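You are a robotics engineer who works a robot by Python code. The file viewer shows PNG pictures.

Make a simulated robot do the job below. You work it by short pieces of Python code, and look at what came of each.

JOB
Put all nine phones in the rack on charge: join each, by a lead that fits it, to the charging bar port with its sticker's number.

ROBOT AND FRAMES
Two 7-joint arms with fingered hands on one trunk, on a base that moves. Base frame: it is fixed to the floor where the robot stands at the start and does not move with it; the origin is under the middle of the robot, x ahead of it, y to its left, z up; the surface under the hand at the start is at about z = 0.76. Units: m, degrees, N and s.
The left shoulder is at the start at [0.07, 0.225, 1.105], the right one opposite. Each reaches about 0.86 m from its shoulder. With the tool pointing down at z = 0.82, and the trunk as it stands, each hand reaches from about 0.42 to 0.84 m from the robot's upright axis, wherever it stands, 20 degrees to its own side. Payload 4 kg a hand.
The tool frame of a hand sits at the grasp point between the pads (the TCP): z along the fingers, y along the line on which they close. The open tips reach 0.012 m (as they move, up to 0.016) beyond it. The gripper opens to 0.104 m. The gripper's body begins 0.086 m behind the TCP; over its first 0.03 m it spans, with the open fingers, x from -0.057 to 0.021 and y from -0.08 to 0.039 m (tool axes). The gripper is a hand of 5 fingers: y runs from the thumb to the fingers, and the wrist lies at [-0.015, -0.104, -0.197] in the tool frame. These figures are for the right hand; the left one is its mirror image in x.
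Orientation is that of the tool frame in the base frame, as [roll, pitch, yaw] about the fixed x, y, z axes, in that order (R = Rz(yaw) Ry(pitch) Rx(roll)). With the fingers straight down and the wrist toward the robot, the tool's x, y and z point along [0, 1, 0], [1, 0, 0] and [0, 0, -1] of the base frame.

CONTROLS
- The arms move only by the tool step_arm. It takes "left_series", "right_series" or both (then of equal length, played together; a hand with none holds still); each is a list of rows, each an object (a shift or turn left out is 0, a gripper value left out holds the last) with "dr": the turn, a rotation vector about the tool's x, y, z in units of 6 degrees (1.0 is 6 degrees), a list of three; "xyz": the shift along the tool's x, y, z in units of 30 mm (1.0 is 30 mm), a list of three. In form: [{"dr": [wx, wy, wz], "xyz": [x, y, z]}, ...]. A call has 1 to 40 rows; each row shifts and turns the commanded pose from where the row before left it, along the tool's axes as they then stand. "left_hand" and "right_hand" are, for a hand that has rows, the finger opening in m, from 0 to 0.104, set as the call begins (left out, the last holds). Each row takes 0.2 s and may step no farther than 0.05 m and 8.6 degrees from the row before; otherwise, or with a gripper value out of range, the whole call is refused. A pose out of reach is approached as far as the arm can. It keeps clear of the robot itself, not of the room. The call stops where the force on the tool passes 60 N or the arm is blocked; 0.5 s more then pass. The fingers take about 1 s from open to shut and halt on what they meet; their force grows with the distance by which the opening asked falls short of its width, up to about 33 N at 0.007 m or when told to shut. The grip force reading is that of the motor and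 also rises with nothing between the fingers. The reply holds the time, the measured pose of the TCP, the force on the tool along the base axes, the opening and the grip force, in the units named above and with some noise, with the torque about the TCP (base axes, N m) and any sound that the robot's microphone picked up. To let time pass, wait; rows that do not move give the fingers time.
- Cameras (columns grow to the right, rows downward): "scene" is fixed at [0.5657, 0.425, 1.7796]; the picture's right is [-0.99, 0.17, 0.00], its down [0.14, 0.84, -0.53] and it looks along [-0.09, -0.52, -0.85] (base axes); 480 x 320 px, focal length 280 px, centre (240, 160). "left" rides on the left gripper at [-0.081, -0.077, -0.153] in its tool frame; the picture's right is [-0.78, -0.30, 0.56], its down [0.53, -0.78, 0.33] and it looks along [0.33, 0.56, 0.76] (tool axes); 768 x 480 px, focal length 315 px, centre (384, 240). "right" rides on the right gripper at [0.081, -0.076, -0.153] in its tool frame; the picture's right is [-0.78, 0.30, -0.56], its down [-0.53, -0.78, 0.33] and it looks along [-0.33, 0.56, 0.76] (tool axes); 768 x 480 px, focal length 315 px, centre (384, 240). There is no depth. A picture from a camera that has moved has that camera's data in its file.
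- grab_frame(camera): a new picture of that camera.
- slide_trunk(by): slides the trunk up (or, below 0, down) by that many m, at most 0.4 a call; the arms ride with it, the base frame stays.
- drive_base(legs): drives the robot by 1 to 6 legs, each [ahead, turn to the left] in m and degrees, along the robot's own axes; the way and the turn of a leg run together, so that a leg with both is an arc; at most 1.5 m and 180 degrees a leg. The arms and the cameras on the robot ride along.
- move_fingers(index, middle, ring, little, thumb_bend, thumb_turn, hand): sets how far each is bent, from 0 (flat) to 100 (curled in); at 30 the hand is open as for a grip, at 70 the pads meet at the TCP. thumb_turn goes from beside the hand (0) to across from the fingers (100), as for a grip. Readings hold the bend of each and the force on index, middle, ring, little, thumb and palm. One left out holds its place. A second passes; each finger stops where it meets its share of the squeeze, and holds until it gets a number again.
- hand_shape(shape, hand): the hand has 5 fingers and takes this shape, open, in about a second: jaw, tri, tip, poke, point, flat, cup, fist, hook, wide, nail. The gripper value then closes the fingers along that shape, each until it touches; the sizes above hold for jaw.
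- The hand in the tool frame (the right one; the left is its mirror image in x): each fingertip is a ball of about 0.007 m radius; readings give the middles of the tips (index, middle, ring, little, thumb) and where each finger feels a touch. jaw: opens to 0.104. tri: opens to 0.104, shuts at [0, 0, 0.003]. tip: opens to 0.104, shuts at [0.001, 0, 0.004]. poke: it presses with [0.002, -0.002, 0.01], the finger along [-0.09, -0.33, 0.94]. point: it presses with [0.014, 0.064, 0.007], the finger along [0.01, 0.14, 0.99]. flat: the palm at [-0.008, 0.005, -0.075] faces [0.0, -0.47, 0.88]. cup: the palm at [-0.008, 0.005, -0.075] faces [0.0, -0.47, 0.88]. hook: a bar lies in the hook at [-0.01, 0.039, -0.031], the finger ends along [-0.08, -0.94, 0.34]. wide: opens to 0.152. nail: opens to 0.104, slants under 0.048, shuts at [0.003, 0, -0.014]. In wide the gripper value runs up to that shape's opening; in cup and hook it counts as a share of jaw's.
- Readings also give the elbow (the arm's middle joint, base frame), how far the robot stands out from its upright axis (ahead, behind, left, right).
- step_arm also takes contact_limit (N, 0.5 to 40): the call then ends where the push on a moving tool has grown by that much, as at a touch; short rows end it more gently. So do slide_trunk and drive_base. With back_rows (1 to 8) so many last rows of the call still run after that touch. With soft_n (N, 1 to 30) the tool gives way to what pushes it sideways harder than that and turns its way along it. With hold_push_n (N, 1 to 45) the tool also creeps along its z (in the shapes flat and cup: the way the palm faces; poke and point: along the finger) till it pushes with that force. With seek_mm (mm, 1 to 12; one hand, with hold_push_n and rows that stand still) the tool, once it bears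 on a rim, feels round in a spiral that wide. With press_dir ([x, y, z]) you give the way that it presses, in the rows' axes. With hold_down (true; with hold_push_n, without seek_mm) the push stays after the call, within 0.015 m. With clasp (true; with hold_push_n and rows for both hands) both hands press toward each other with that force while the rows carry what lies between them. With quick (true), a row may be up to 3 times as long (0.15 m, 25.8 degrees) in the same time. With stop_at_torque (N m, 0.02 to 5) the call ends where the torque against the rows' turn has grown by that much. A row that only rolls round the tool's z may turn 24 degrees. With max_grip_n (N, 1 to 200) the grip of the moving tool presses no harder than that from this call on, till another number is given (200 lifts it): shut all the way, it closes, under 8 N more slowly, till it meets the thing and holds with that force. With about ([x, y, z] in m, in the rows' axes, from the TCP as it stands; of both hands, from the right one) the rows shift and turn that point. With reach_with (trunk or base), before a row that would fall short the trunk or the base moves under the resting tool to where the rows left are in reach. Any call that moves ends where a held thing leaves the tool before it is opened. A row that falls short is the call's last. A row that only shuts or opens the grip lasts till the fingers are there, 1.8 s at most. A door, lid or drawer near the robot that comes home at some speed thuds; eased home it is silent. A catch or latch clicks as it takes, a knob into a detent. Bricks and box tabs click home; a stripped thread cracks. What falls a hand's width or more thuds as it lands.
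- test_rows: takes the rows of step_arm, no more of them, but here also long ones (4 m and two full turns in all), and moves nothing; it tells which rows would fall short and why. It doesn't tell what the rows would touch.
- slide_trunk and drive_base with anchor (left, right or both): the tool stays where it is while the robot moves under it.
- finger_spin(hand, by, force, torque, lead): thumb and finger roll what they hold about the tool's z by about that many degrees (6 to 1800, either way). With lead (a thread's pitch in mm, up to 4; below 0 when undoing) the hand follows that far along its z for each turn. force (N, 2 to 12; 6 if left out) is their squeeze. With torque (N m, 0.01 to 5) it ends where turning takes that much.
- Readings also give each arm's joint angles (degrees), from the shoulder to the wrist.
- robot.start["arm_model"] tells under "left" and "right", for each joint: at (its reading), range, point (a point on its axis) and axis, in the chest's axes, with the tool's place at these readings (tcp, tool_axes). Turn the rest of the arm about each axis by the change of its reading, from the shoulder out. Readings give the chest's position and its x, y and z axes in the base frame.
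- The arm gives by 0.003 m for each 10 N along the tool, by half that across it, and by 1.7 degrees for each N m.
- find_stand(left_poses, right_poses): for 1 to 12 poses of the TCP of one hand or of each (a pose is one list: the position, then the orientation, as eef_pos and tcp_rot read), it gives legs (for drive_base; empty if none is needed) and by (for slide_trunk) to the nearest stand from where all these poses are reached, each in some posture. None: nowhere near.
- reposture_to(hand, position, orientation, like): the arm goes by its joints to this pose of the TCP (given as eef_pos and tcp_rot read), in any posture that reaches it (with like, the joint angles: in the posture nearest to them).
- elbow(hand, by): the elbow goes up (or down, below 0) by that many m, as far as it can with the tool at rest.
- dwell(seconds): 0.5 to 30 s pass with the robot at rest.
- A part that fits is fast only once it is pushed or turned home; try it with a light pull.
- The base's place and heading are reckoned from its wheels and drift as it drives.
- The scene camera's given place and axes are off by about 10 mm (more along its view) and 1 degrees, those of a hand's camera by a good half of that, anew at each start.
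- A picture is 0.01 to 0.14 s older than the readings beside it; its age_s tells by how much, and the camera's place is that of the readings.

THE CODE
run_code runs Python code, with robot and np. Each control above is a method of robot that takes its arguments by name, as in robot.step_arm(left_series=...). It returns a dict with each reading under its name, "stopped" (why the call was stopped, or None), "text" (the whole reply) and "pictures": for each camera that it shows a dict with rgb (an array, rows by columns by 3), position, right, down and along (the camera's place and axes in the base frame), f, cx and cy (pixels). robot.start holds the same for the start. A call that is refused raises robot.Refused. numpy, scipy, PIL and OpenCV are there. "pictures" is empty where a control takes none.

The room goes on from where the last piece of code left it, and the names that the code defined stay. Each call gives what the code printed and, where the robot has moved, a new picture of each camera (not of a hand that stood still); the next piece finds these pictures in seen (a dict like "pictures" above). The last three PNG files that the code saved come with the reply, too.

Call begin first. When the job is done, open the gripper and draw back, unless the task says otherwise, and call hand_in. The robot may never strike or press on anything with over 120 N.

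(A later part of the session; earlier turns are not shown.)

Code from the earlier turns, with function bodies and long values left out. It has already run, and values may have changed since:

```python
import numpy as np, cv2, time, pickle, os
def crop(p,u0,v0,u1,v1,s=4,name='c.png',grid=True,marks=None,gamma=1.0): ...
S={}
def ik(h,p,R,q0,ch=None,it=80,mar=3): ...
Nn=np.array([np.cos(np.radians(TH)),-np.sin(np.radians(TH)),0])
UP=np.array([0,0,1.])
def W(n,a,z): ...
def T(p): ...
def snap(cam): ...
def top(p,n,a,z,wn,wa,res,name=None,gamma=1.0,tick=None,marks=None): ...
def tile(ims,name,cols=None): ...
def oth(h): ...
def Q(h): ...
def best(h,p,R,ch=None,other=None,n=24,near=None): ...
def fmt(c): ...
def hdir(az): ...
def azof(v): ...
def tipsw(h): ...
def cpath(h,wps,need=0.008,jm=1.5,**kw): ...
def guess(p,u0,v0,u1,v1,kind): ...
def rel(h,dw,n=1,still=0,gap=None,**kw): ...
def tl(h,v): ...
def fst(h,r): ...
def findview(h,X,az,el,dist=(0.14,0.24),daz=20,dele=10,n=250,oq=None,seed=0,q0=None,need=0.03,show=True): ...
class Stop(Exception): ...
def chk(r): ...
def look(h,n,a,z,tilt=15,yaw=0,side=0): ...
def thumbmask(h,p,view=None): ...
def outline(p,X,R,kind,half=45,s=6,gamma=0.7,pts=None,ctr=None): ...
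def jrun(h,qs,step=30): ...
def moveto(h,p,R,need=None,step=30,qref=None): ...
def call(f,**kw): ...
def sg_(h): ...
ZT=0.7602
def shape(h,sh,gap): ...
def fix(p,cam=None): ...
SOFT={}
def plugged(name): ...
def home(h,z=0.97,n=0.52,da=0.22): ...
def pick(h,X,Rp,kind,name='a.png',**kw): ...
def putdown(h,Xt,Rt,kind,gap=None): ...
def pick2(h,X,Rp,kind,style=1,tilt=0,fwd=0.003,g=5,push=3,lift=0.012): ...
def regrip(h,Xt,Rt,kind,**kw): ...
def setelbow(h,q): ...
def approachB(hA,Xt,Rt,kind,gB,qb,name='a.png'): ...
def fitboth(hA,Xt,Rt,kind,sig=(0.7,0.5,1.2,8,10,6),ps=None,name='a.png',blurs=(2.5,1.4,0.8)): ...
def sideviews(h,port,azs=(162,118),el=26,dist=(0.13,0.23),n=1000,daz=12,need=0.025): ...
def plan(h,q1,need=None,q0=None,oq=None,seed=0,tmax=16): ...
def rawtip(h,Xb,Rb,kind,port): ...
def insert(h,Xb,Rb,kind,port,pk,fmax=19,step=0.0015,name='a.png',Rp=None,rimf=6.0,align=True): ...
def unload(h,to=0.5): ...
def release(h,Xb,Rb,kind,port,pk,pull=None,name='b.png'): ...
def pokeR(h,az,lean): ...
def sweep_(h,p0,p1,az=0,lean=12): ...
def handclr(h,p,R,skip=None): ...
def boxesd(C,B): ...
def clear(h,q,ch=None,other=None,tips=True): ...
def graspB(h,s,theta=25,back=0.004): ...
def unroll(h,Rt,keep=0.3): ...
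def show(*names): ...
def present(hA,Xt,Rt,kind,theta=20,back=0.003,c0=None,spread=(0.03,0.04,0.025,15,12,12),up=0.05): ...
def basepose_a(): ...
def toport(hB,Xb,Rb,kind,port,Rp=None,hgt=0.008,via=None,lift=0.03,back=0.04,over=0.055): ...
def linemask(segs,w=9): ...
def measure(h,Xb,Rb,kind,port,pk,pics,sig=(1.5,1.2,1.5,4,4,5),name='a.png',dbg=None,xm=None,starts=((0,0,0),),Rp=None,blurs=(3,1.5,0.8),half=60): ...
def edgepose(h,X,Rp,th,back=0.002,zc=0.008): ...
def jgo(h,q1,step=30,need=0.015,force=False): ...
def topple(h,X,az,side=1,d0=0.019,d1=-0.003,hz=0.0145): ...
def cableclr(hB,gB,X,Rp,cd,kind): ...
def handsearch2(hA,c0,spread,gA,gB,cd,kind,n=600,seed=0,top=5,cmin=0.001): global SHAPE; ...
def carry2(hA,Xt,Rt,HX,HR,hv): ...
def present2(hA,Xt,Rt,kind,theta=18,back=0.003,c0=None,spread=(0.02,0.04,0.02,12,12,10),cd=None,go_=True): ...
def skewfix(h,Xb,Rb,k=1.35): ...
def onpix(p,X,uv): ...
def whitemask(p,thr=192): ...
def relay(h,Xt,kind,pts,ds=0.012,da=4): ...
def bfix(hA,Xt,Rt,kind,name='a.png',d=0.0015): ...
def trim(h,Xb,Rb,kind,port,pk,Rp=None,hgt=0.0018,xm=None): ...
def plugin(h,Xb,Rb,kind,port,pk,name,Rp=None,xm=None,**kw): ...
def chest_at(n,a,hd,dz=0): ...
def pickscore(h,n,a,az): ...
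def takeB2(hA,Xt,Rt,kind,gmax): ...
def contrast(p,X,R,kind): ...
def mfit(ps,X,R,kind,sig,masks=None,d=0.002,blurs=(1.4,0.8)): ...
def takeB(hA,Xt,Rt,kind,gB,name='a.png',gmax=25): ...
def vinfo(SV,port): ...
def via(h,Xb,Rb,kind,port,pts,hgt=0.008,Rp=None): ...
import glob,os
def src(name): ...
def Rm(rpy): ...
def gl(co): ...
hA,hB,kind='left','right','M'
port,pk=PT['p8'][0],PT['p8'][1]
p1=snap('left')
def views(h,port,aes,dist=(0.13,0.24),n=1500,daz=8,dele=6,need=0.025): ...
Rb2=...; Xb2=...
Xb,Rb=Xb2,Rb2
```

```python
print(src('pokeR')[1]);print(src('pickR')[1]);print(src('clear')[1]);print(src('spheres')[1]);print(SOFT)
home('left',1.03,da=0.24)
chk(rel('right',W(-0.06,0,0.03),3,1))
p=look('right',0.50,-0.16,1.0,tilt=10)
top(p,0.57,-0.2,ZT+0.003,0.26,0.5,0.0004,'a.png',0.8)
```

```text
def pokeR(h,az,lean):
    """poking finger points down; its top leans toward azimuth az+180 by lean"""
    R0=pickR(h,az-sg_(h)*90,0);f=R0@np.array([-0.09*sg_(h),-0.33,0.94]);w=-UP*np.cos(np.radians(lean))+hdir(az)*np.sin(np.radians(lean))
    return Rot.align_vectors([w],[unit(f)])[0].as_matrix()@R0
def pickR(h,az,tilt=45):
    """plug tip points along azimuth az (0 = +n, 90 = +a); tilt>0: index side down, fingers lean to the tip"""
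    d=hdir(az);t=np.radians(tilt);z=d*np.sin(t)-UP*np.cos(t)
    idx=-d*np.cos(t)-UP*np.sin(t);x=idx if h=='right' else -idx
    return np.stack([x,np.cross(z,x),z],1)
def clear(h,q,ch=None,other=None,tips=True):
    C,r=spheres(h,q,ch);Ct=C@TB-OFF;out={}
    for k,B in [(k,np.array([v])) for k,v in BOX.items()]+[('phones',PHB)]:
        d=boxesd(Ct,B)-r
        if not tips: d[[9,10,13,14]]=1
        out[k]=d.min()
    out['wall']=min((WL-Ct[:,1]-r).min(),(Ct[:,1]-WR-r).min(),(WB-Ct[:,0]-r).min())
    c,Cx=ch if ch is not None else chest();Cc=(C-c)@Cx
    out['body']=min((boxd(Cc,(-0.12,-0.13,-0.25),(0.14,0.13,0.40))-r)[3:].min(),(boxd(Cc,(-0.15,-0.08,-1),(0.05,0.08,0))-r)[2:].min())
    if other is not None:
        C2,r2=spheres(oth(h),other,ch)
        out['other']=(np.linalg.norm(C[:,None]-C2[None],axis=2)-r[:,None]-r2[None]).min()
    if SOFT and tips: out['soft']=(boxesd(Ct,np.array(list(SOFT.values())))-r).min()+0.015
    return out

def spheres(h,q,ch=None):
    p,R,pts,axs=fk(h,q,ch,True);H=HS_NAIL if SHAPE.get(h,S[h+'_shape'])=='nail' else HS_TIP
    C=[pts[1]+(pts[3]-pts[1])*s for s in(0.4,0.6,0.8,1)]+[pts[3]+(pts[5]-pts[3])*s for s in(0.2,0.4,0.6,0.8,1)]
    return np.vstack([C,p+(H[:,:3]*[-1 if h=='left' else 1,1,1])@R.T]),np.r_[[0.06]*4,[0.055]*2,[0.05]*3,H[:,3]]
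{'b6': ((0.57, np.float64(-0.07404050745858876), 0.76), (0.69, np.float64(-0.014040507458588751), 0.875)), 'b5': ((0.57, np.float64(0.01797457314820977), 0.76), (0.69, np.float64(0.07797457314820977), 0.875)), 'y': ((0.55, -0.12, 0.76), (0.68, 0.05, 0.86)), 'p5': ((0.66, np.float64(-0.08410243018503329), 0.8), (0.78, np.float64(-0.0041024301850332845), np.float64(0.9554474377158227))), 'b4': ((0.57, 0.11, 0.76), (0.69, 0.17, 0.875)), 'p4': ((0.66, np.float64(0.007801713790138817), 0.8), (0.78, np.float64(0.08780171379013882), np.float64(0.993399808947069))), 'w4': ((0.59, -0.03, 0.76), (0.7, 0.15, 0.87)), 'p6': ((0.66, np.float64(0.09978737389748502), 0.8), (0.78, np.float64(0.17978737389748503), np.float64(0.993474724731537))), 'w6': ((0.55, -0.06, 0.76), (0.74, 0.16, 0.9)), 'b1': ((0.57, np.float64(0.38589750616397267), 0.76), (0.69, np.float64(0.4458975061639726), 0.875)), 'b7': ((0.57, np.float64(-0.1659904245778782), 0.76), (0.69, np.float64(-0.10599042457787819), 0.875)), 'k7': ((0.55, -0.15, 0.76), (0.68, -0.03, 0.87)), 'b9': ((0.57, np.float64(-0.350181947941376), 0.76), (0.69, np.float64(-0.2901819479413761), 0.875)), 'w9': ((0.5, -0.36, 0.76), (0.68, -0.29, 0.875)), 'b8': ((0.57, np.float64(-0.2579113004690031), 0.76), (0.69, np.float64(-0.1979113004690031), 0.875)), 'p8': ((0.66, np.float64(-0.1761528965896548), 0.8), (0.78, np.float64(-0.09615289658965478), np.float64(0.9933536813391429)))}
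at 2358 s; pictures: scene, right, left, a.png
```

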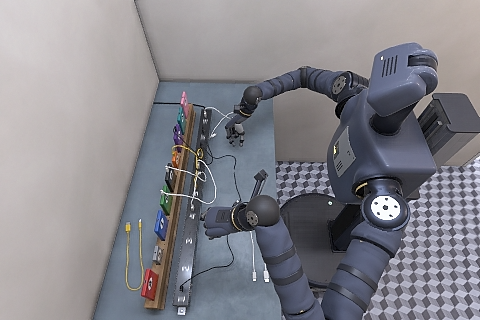

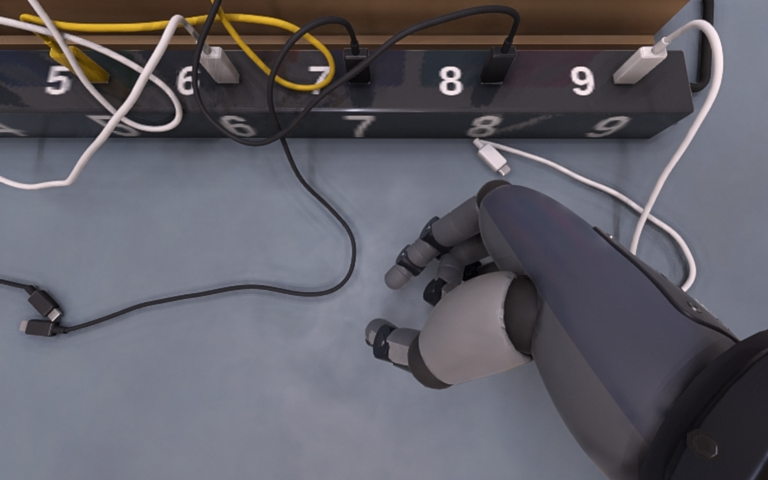

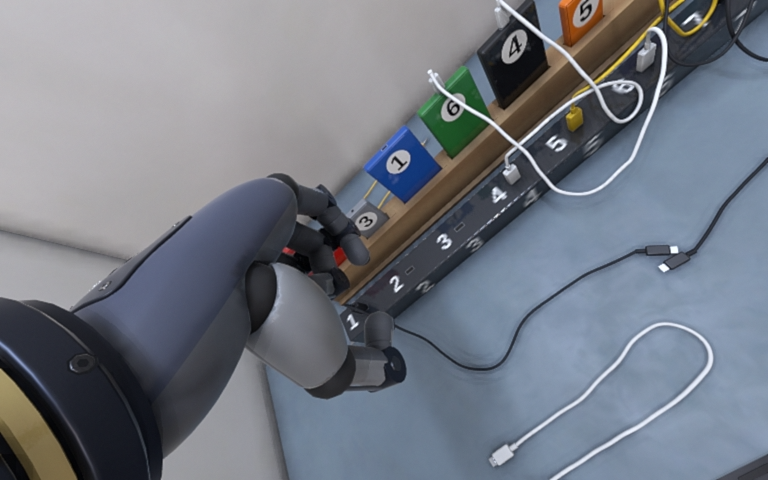

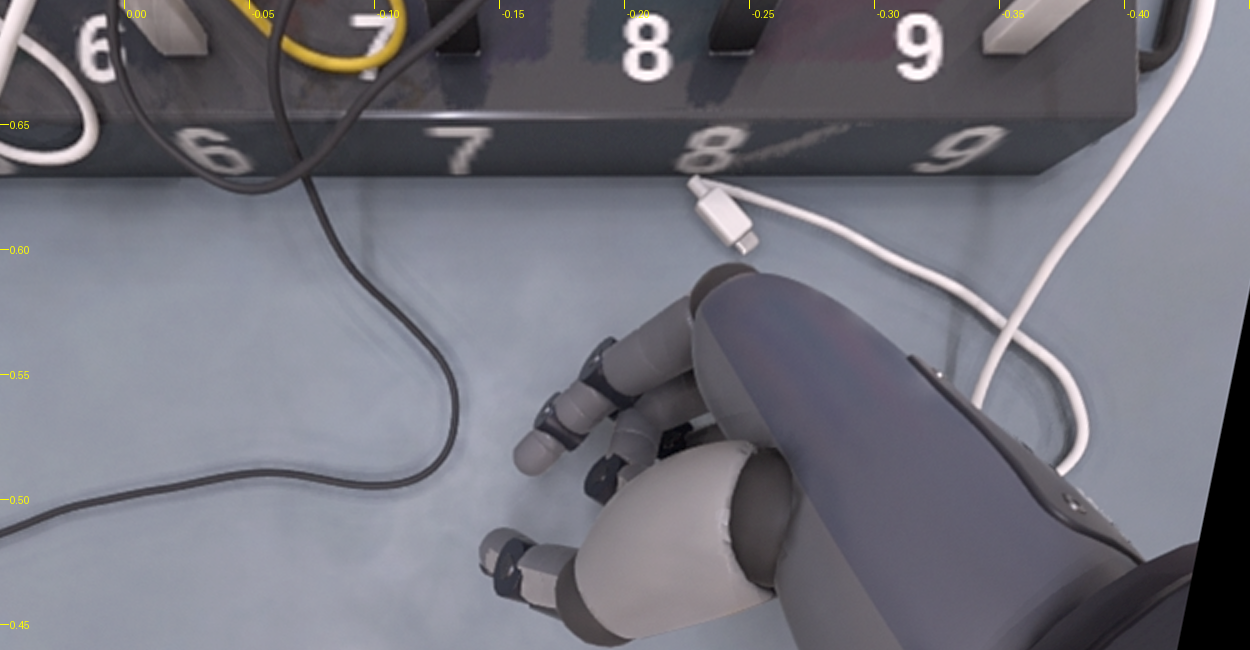

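```python
X,R=guess(p,492,157,505,171,'C');X,R=mfit([fix(p)],X,R,'C',(3,3,0,0,0,8));print(T(X),azof(R[:,0]))
im0=outline(fix(p),X,R,'C',40,6)
h='right'
chk(call(robot.hand_shape,shape='poke',hand=h));tip=np.array(S[h+'_fingertips'][0]);print(tip,np.array(S[h+'_fingertips']))
for az in(-30,0,20):
    Rk=pokeR(h,az,20);G=X+[0,0,0.003+0.007]-Rk@tip
    sc=best(h,G,Rk,other=Q('left'));print(az,sc if sc is None else [np.round(x,2) if not isinstance(x,dict) else fmt(x) for x in sc][:3])
im0.save('a.png')
```

```text
mfit [8.5, 10.3, 8.0, 8.4, 8.5] [-0.5  1.1] contrast 1.22
[ 0.613  -0.2392  0.7633] -136.67825892921135
[0.0018 0.0039 0.0039] [[ 0.0018  0.0039  0.0039]
 [-0.0084 -0.0031 -0.0435]
 [-0.0248 -0.0073 -0.0512]
 [-0.0391 -0.0087 -0.0566]
 [ 0.009   0.0002 -0.0393]]
-30 [array([ 21.55,  45.34, -53.16, 111.91, -32.9 , -77.51,  93.87]), np.float64(0.29)]
0 [array([ -2.05,  -0.78,  18.64, 111.  ,  36.48, -39.5 , -31.13]), np.float64(0.31)]
20 [array([  19.79,  -14.81,   49.53,  101.53, -131.49,   80.18,  109.97]), np.float64(0.3)]
at 2359 s; pictures: scene, right, a.png
```

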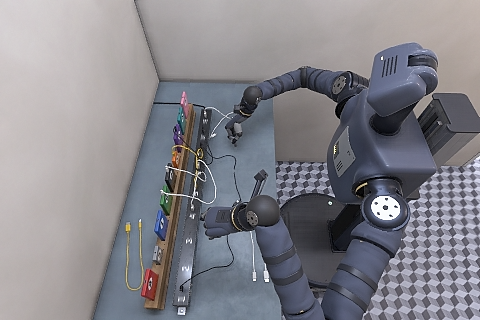

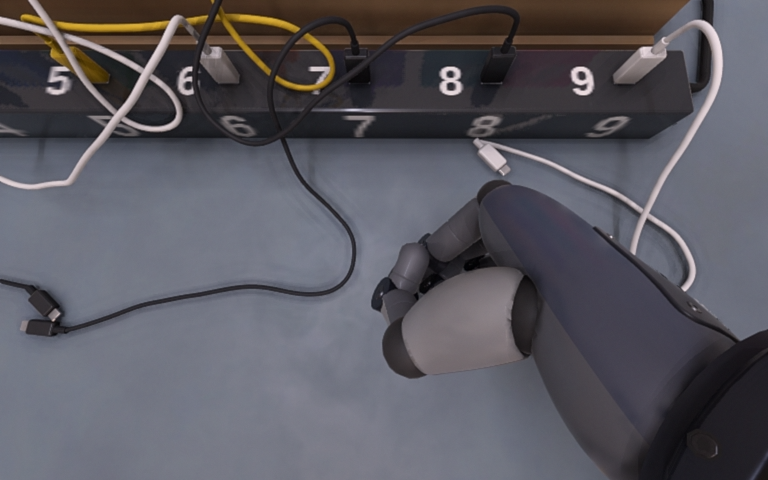

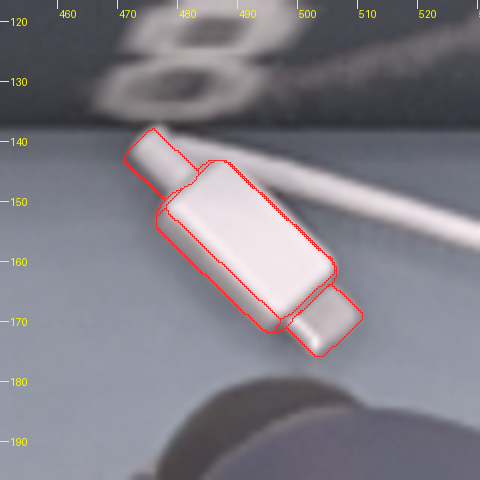

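```python
Rk=pokeR(h,0,22);G=X+[0,0,0.003+0.007]-Rk@tip-Nn*0.001
q,ok=ik(h,G,Rk,np.array([15,30,-25,110,20,-50,20.]));print(ok,q.round(),fmt(clear(h,q,other=Q('left'))))
try:
    moveto(h,G+W(-0.03,0,0.08),Rk,qref=q);chk(cpath(h,[(G+W(-0.005,0,0.03),Rk),(G+[0,0,0.012],Rk)],still=2,need=0.004));fst(h,S)
    p=snap(h);outline(p,X,R,'C',60,5,pts=[tipsw(h)[0],tipsw(h)[0]-[0,0,0.019]]).save('a.png');print(T(tipsw(h)[0])-T(X))
except Stop as e: print('STOP',e)
```

```text
True [ -7.  30.  -5. 111.   4. -23.  30.] {'table': -0.009, 'bar': -0.0, 'rack': 0.071, 'phones': 0.105, 'wall': 0.19, 'body': 0.181, 'other': 0.463, 'soft': -0.015}
  tips [[0.0019, -0.0011, 0.0032], [0.0063, -0.0016, -0.0407]] touch [] ff [0.0, 0.0, 0.0, 0.0, 0.0, 0.0] grip 0.0 gap 0.0 h [22.6 55.3] F [-0.2  0.2 -0.2] 
[-0.0053  0.0003  0.0195]
at 2368 s; pictures: scene, right, a.png
```

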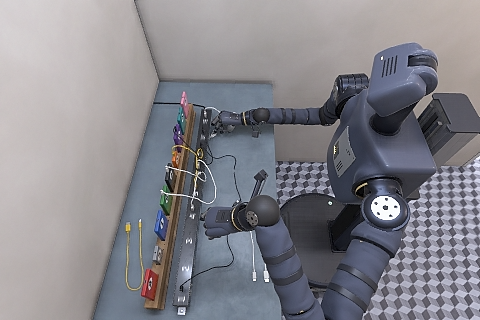

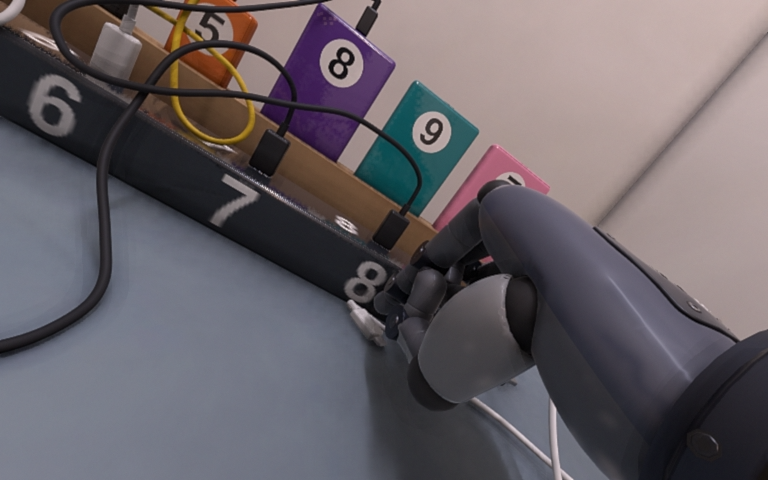

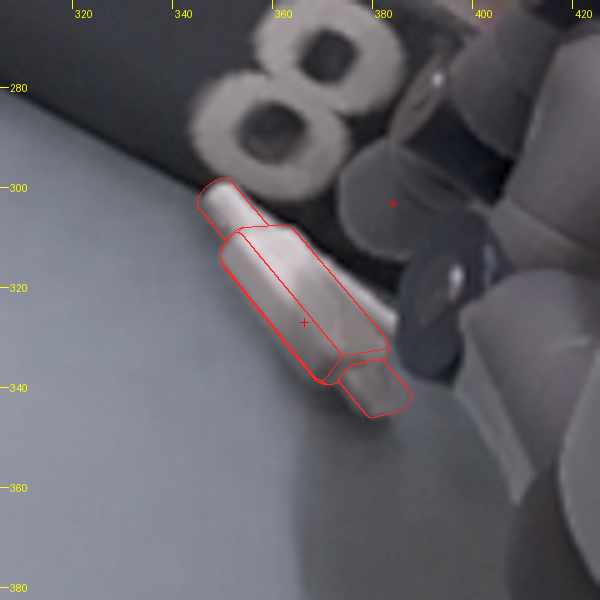

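```python
try:
    d=X-tipsw(h)[0];d[2]=0
    chk(rel(h,d-Nn*0.0005+[0,0,-0.004],2,2));print(T(tipsw(h)[0])-T(X))
    r=rel(h,[0,0,-0.009],9,contact_limit=1.2);fst(h,r);print(T(tipsw(h)[0])-T(X))
    if not r['stopped']: raise Stop('no touch')
    r=rel(h,[0,0,0],3,hold_push_n=1.5,press_dir=tl(h,-UP));fst(h,r)
    r=rel(h,W(-0.025,0.004,0),6,hold_push_n=1.5,press_dir=tl(h,-UP));fst(h,r)
    crop(snap(h),280,220,480,400,4,'a.png',gamma=0.7)
except Stop as e: print('STOP',e)
```

```text
[-0.0003  0.      0.0154]
  tips [[0.0024, 0.0015, 0.0028], [0.0063, -0.0016, -0.0407]] touch [[0.0019, -0.0028, 0.0083]] ff [0.4, 0.0, 0.1, 0.0, 0.0, 0.0] grip 0.1 gap 0.0 h [13.  43.6] F [-0.3  0.4  0.6] stopped in row 9 (right hand): the force on the tool changed by as much as was asked; the commanded pose now lies on the row's line, as far along as the tool got
[ 0.0011 -0.0002  0.0099]
  tips [[0.0024, 0.0015, 0.0028], [0.0063, -0.0016, -0.0407]] touch [[0.0019, -0.0029, 0.0079]] ff [0.9, 0.1, 0.0, 0.0, 0.1, 0.1] grip 0.0 gap 0.0 h [12.7 43.3] F [0.1 0.  0.5] 
  tips [[0.0034, 0.0, 0.003], [0.0063, -0.0016, -0.0407]] touch [] ff [0.1, 0.0, 0.1, 0.0, 0.0, 0.1] grip 0.0 gap 0.0 h [10.  41.7] F [ 1.1  0.6 -0.8]
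at 2374 s; pictures: scene, right, a.png
```

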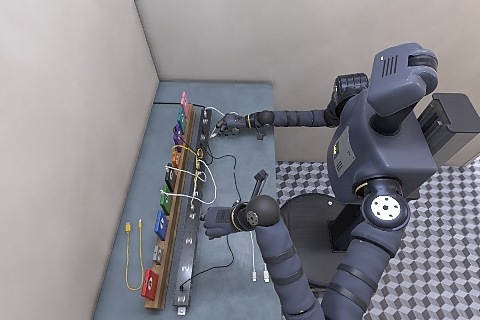

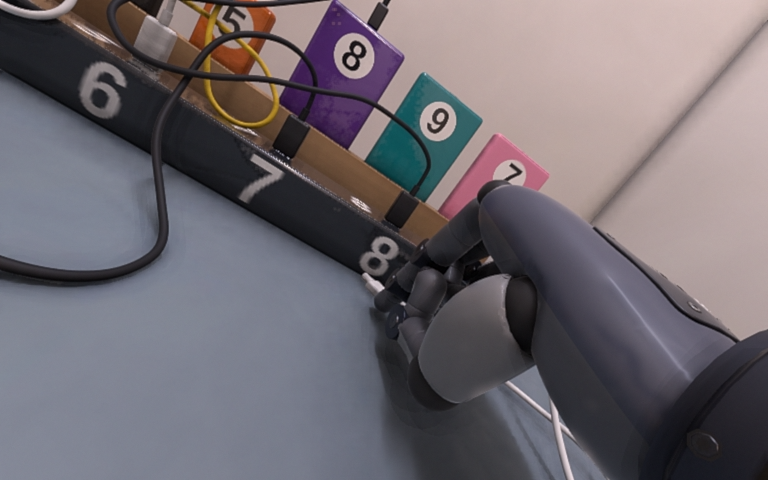

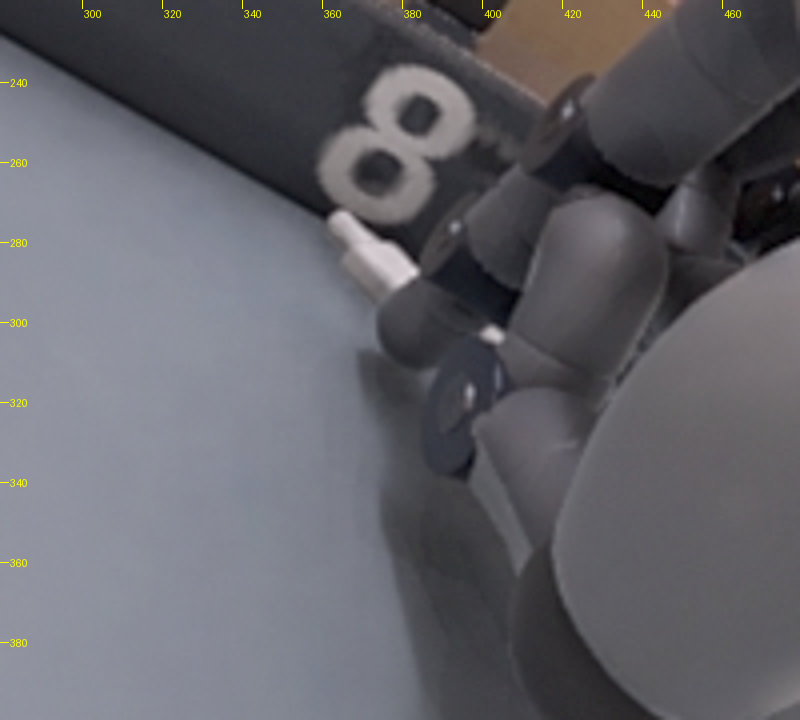

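```python
try:
    chk(rel(h,[0,0,0.012],2,2))
    p=snap(h);X,R=mfit([p],X,R,'C',(2,2,0,0,0,6),masks=[thumbmask(h,p)]) if False else (X,R)
    tgt=X+hdir(-47)*0.003
    d=tgt-tipsw(h)[0];d[2]=0
    chk(rel(h,d,4,2));d=tgt-tipsw(h)[0];d[2]=0;chk(rel(h,d+[0,0,-0.004],2,2));print(T(tipsw(h)[0])-T(X))
    r=rel(h,[0,0,-0.011],11,contact_limit=3);fst(h,r);print(T(tipsw(h)[0])-T(X))
    r=rel(h,[0,0,0],5,hold_push_n=4,press_dir=tl(h,-UP));fst(h,r);print(T(tipsw(h)[0])-T(X))
    r=rel(h,hdir(165)*0.02,8,hold_push_n=4,press_dir=tl(h,-UP));fst(h,r);print(T(tipsw(h)[0])-T(X))
    crop(snap(h),280,220,480,400,4,'a.png',gamma=0.7)
except Stop as e: print('STOP',e)
```

```text
[ 0.0016 -0.0027  0.0154]
  tips [[0.0017, 0.0014, 0.0029], [0.0063, -0.0016, -0.0407]] touch [[0.002, -0.0029, 0.0061]] ff [1.7, 0.1, 0.0, 0.0, 0.0, 0.0] grip 0.1 gap 0.0 h [11.4 42.2] F [ 0.8 -0.2  0.6] stopped in row 11 (right hand): the force on the tool changed by as much as was asked; the commanded pose now lies on the row's line, as far along as the tool got
[ 0.0007 -0.0051  0.0083]
  tips [[0.0011, -0.0006, 0.0027], [0.0063, -0.0016, -0.0407]] touch [[0.002, -0.0043, 0.0061]] ff [4.0, 0.0, 0.0, 0.0, 0.1, 0.0] grip 0.0 gap 0.0 h [11.  42.9] F [0.5 0.3 3.7] 
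[ 0.001  -0.0052  0.0079]
  tips [[0.0017, -0.0005, 0.0021], [0.0063, -0.0016, -0.0407]] touch [[-0.0034, 0.002, 0.0091]] ff [4.2, 0.0, 0.0, 0.0, 0.0, 0.1] grip 0.0 gap 0.0 h [ 9.9 41.3] F [ 0.4 -0.1  4.3] 
[-0.0185  0.0016  0.0068]
at 2383 s; pictures: scene, right, a.png
```

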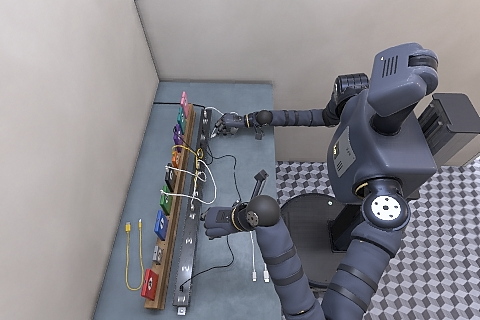

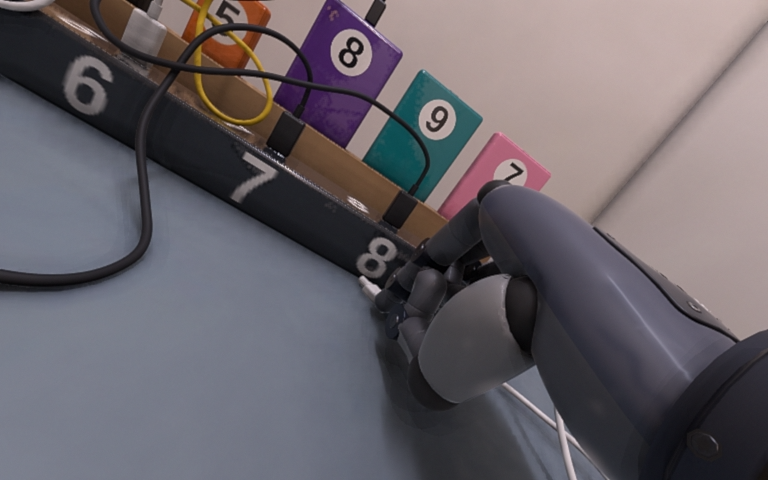

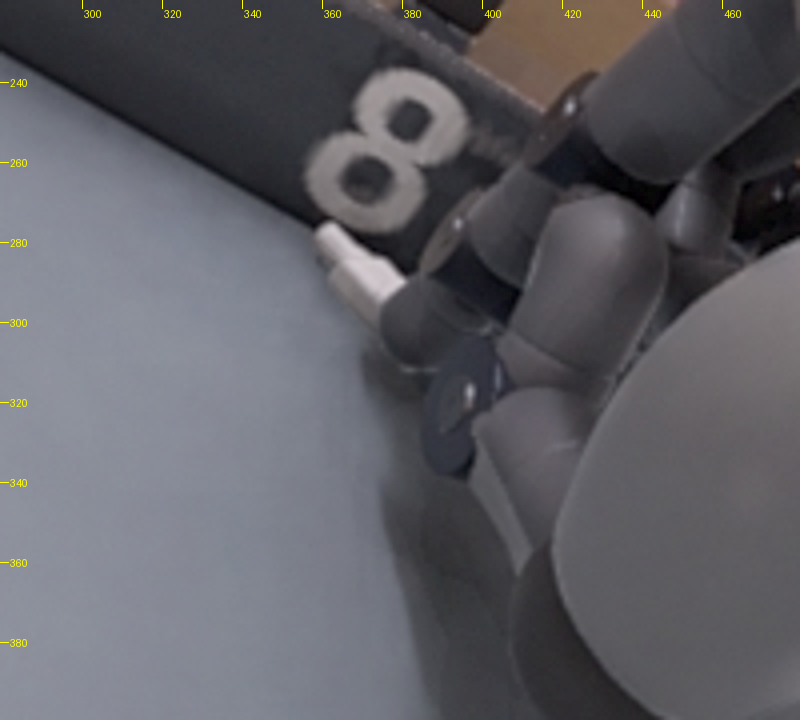

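```python
chk(rel(h,[0,0,0.02],2,1));chk(rel(h,W(-0.03,-0.04,0.04),3,2))
p=snap(h);top(p,0.59,-0.27,ZT+0.003,0.14,0.2,0.0002,'a.png',0.8)
X,R=mfit([fix(p)],X,R,'C',(3,3,0,0,0,15));print(T(X),azof(R[:,0]))
outline(fix(p),X,R,'C',40,6).save('b.png')
```

```text
mfit [10.7, 12.0, 10.2, 10.8, 10.9] [-0.2 -1.2] contrast 1.08
[ 0.6124 -0.2382  0.7633] -139.68371928644046
at 2385 s; pictures: scene, right, a.png, b.png
```

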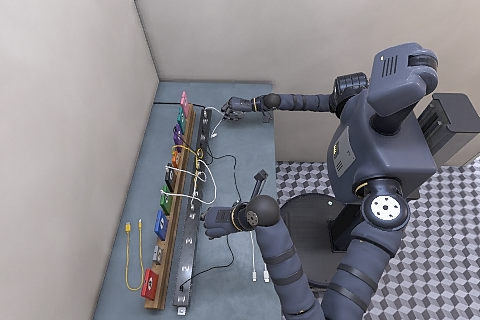

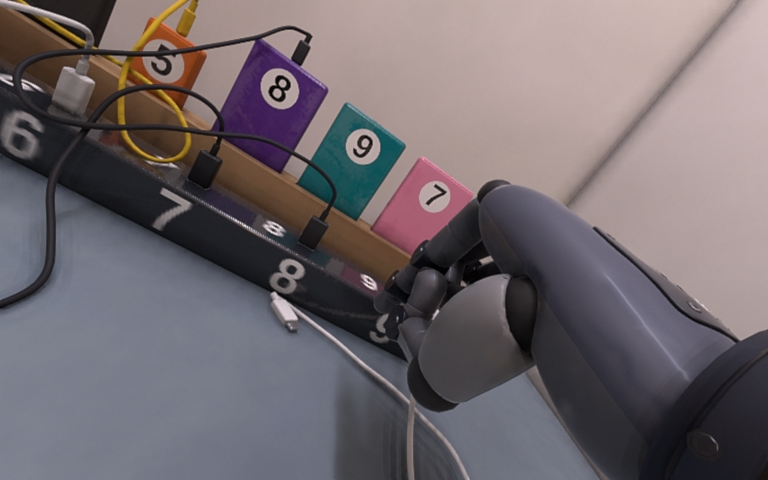

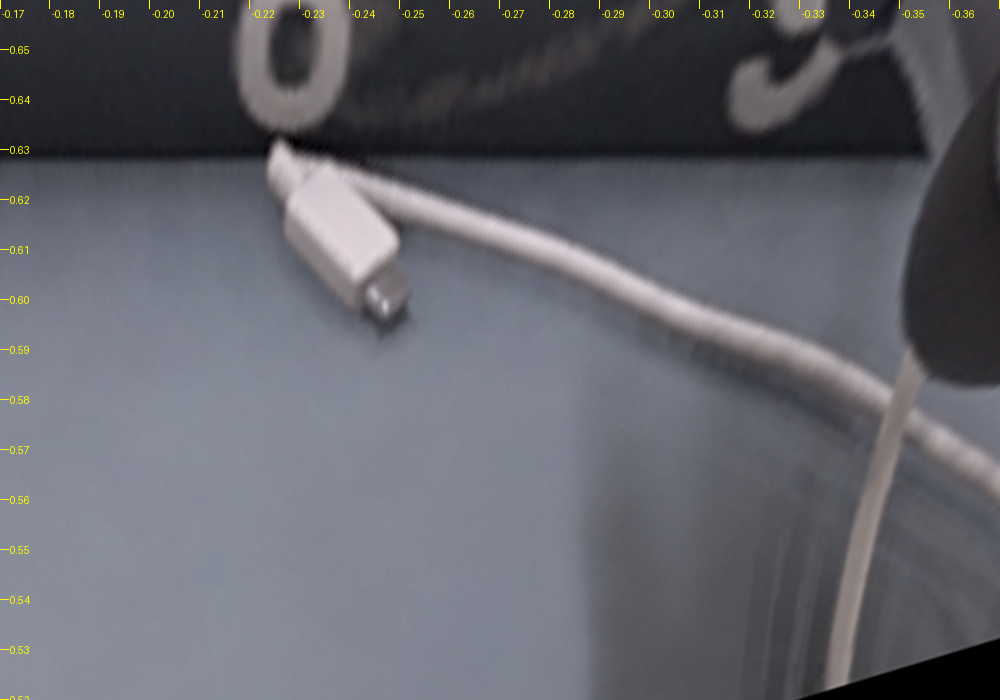

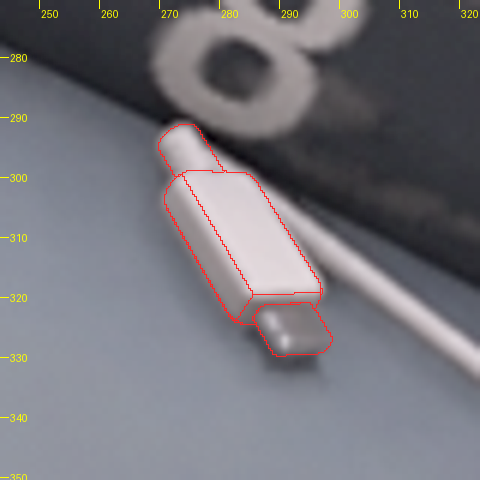

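```python
def tipto(h,P,n=3,still=2,**kw):
    return rel(h,P-tipsw(h)[0],n,still,**kw)
try:
    chk(tipto(h,W(0.611,-0.297,ZT+0.04),4));chk(tipto(h,W(0.6135,-0.297,ZT+0.02),3))
    i0=crop(snap(h),280,220,480,400,3,None,gamma=0.7)
    r=tipto(h,W(0.6135,-0.297,ZT+0.0075),12,1,contact_limit=2.5);fst(h,r);print(T(tipsw(h)[0]))
    i1=crop(snap(h),280,220,480,400,3,None,gamma=0.7)
    r=rel(h,W(-0.045,0.012,0),10,1,contact_limit=4);fst(h,r);print(T(tipsw(h)[0]))
    i2=crop(snap(h),280,220,480,400,3,None,gamma=0.7);tile([i0,i1,i2],'a.png',3)
except Stop as e: print('STOP',e)
```

```text
tips [[0.0024, 0.0004, 0.0026], [0.0063, -0.0016, -0.0407]] touch [] ff [0.0, 0.1, 0.1, 0.0, 0.1, 0.0] grip 0.0 gap 0.0 h [ 8.2 39.4] F [0.5 0.8 1.7] 
[ 0.6135 -0.2974  0.7684]
  tips [[0.0024, 0.0004, 0.0026], [0.0063, -0.0016, -0.0407]] touch [] ff [0.1, 0.0, 0.0, 0.0, 0.0, 0.0] grip 0.1 gap 0.0 h [ 8.1 39.4] F [-0.3 -0.4  0.8] 
[ 0.5681 -0.285   0.7683]
at 2393 s; pictures: scene, right, a.png
```

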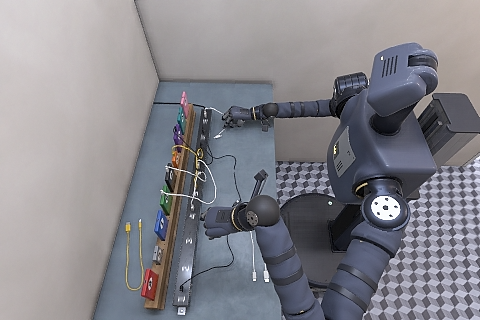

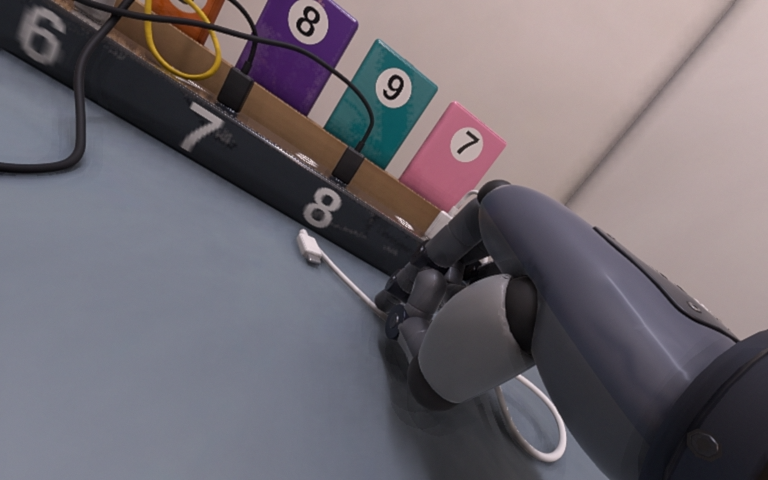

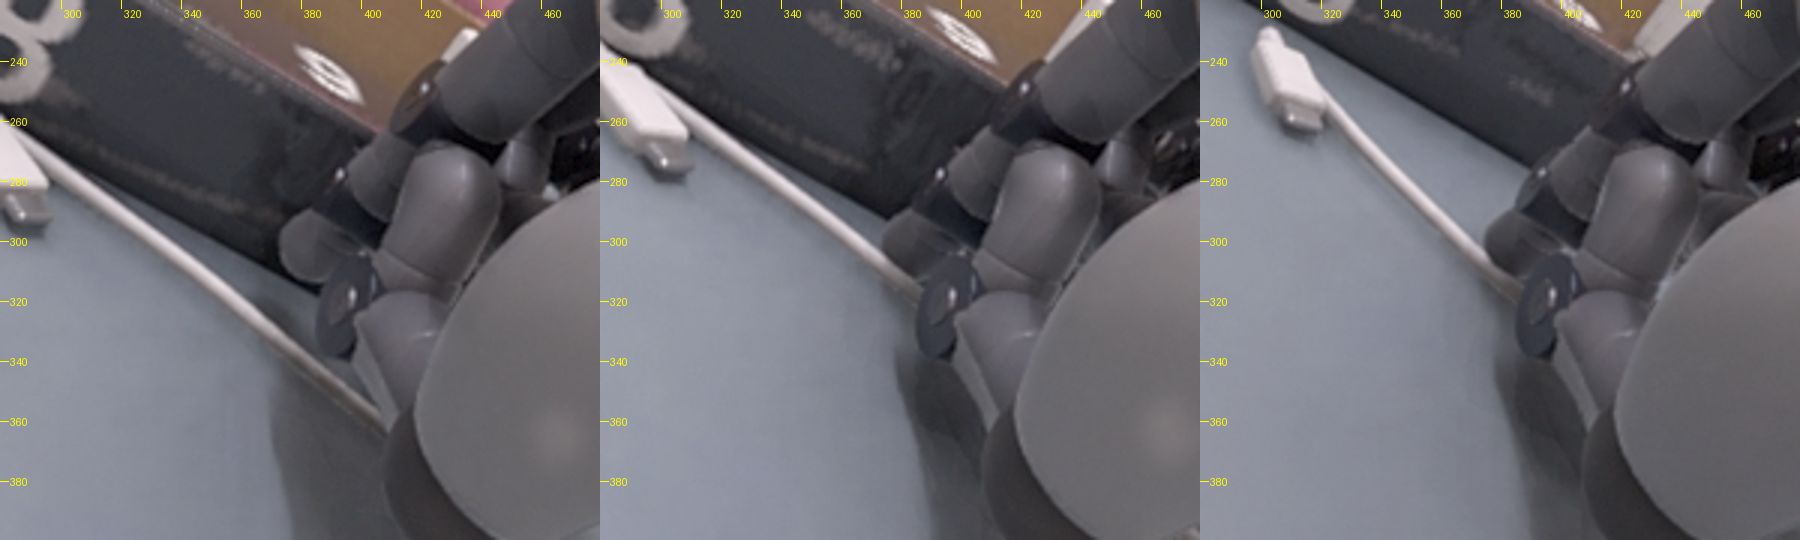

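```python
try:
    r=rel(h,W(-0.06,0.03,0),12,1,contact_limit=4);fst(h,r);print(T(tipsw(h)[0]))
    crop(snap(h),240,160,520,420,3,'b.png',gamma=0.7)
except Stop as e: print('STOP',e)
```

```text
tips [[0.0019, 0.0009, 0.0041], [0.0063, -0.0016, -0.0407]] touch [] ff [0.0, 0.1, 0.1, 0.0, 0.1, 0.0] grip 0.0 gap 0.0 h [ 7.6 39.6] F [-0.1 -0.8  0. ] 
[ 0.509  -0.2552  0.7678]
at 2396 s; pictures: scene, right, b.png
```

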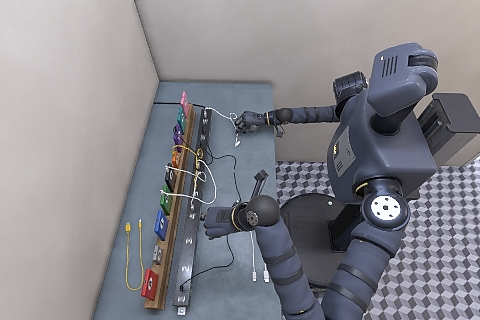

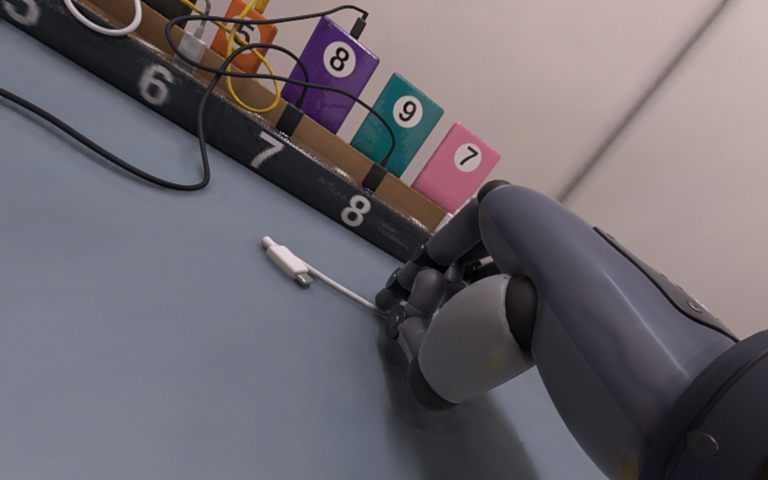

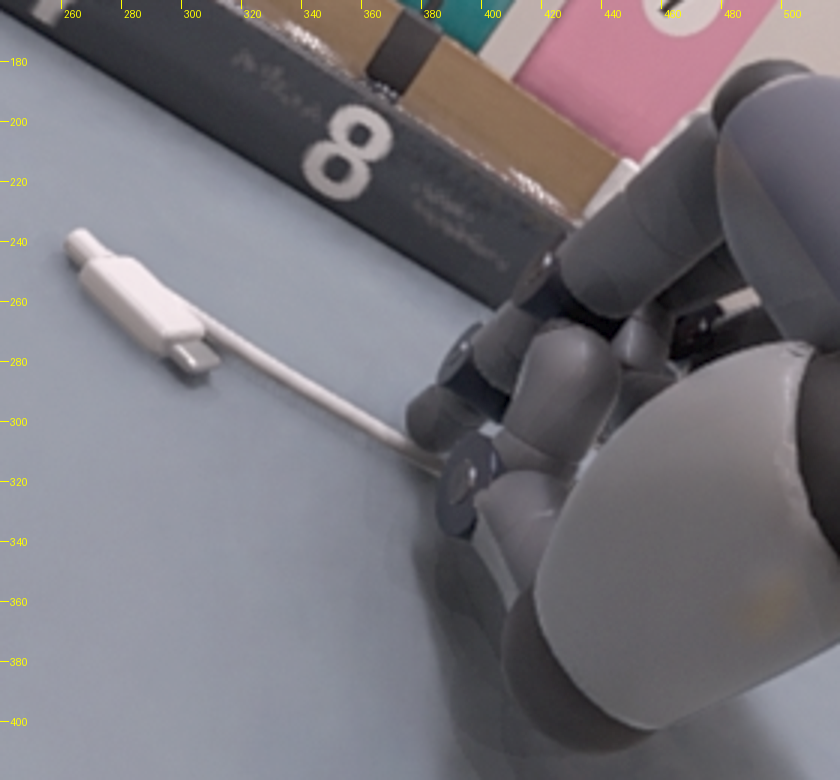

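```python
chk(rel(h,W(0.004,0,0.015),3,1));chk(rel(h,[0,0,0.06],3,1))
shape(h,'nail',0.022)
p=look('right',0.49,-0.20,1.0,tilt=5)
top(p,0.53,-0.2,ZT+0.003,0.28,0.5,0.0004,'a.png',0.8)
```

```text
at 2407 s; pictures: scene, right, a.png
```

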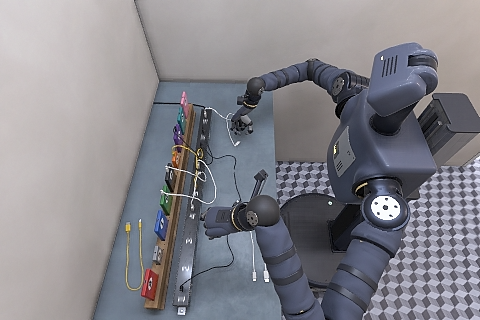

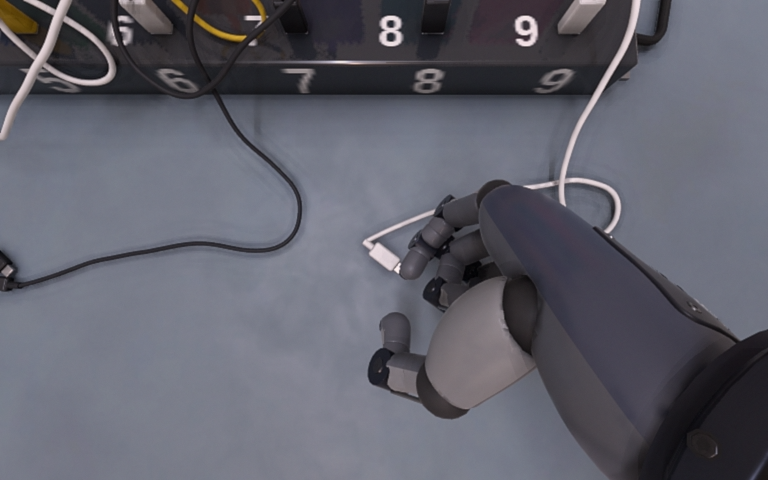

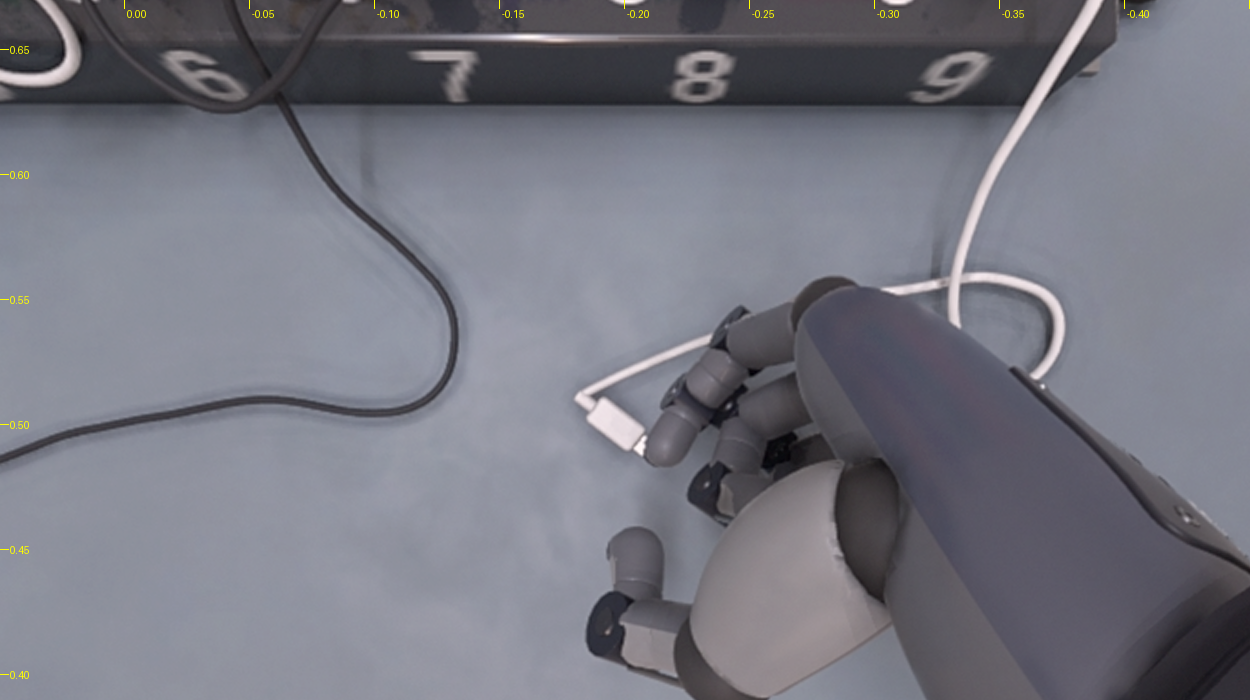

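```python
X,R=guess(p,383,256,397,267,'C');X,R=mfit([fix(p)],X,R,'C',(3,3,0,0,0,8),masks=[thumbmask('right',p)]);print(T(X),azof(R[:,0]))
outline(fix(p),X,R,'C',40,6).save('a.png')
n_,a_=T(X)[:2];az_=azof(R[:,0])
for h in('left','right'):
    sc,q=pickscore(h,n_,a_,az_);print(h,sc,None if q is None else q.round())
for n,a in((0.45,-0.12),(0.44,-0.08)):
    print(n,a,[(az,round(pickscore('left',n,a,az)[0],2)) for az in (-120,-80,-40,0,30,60)])
```

```text
mfit [9.4, 10.1, 9.3, 9.4, 10.1] [-0.2 -0.3] contrast 0.63
[ 0.5002 -0.1953  0.7633] -127.73969408198376
left -9 None
right 0.8891029790167383 [  73.   53. -103.  124.   32.  -91.  118.]
0.45 -0.12 [(-120, -9), (-80, -9), (-40, np.float64(0.83)), (0, np.float64(1.28)), (30, np.float64(1.29)), (60, np.float64(1.0))]
0.44 -0.08 [(-120, -9), (-80, np.float64(0.56)), (-40, np.float64(1.18)), (0, 1.4), (30, 1.4), (60, np.float64(1.27))]
at 2407 s; pictures: a.png
```

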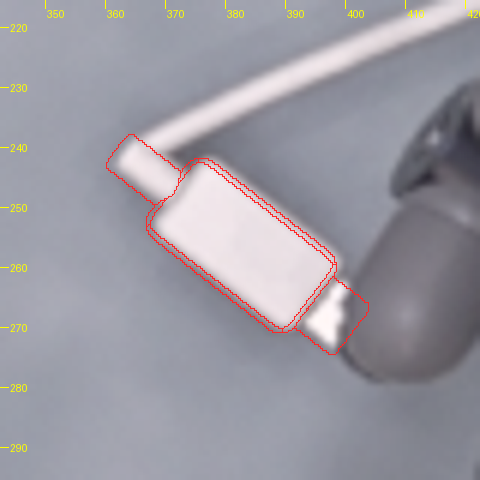

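```python
print([(az,round(pickscore('left',0.455,-0.15,az)[0],2)) for az in (-20,0,20,40,60)])
sc,q=pickscore('right',n_,a_,az_)
try:
    Xt,Rt=pick('right',X,R,'C',qref=q,fwd=0.002)
except Stop as e: print('STOP',e)
```

```text
[(-20, np.float64(0.85)), (0, np.float64(1.04)), (20, np.float64(1.09)), (40, np.float64(0.99)), (60, np.float64(0.78))]
  mfit [6.1, 6.2, 6.2, 6.1, 6.2] [0.3 1.4] contrast 0.65
  tips [[0.0024, 0.0175, -0.0147], [0.0031, -0.0186, -0.0159]] touch [[0.0057, 0.0122, -0.0063]] ff [1.9, 0.0, 0.1, 0.0, 0.0, 0.0] grip 0.0 gap 0.021 h [8.3 9.5] F [-0.6 -0.   1.8] stopped in row 9 (right hand): the force on the tool changed by as much as was asked; the commanded pose now lies on the row's line, as far along as the tool got
  tips [[0.0022, 0.018, -0.0139], [0.0031, -0.0186, -0.0159]] touch [[0.0064, 0.0131, -0.0062]] ff [3.1, 0.1, 0.0, 0.0, 0.0, 0.0] grip 0.1 gap 0.0211 h [7.5 9.5] F [ 0.2 -0.3  2.5] 
  tips [[0.0029, 0.01, -0.0136], [0.0025, -0.0126, -0.0161]] touch [[0.003, 0.007, -0.0101], [0.0024, -0.0066, -0.0129]] ff [5.3, 0.1, 0.0, 0.0, 3.5, 0.0] grip 5.3 gap 0.0093 h [6.8 9.3] F [ 0.7 -0.2  2.5] 
  tips [[0.0044, 0.0089, -0.0129], [0.003, -0.0136, -0.0143]] touch [[0.0024, 0.0042, -0.0111], [0.0016, -0.0075, -0.0115]] ff [4.5, 0.0, 0.1, 0.0, 4.4, 0.0] grip 5.0 gap 0.0066 h [17.1 18.6] F [ 0.1 -0.2 -0. ] 
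fit2 C x -1.9(0.2) y -0.2(0.2) z -0.6(0.3) R 3.0(1.1) P -4.1(0.7) Y -2.6(0.5) rms 7.7 
  in hand [ 0.0048 -0.0012 -0.0093]
at 2424 s; pictures: scene, right, a.png
```

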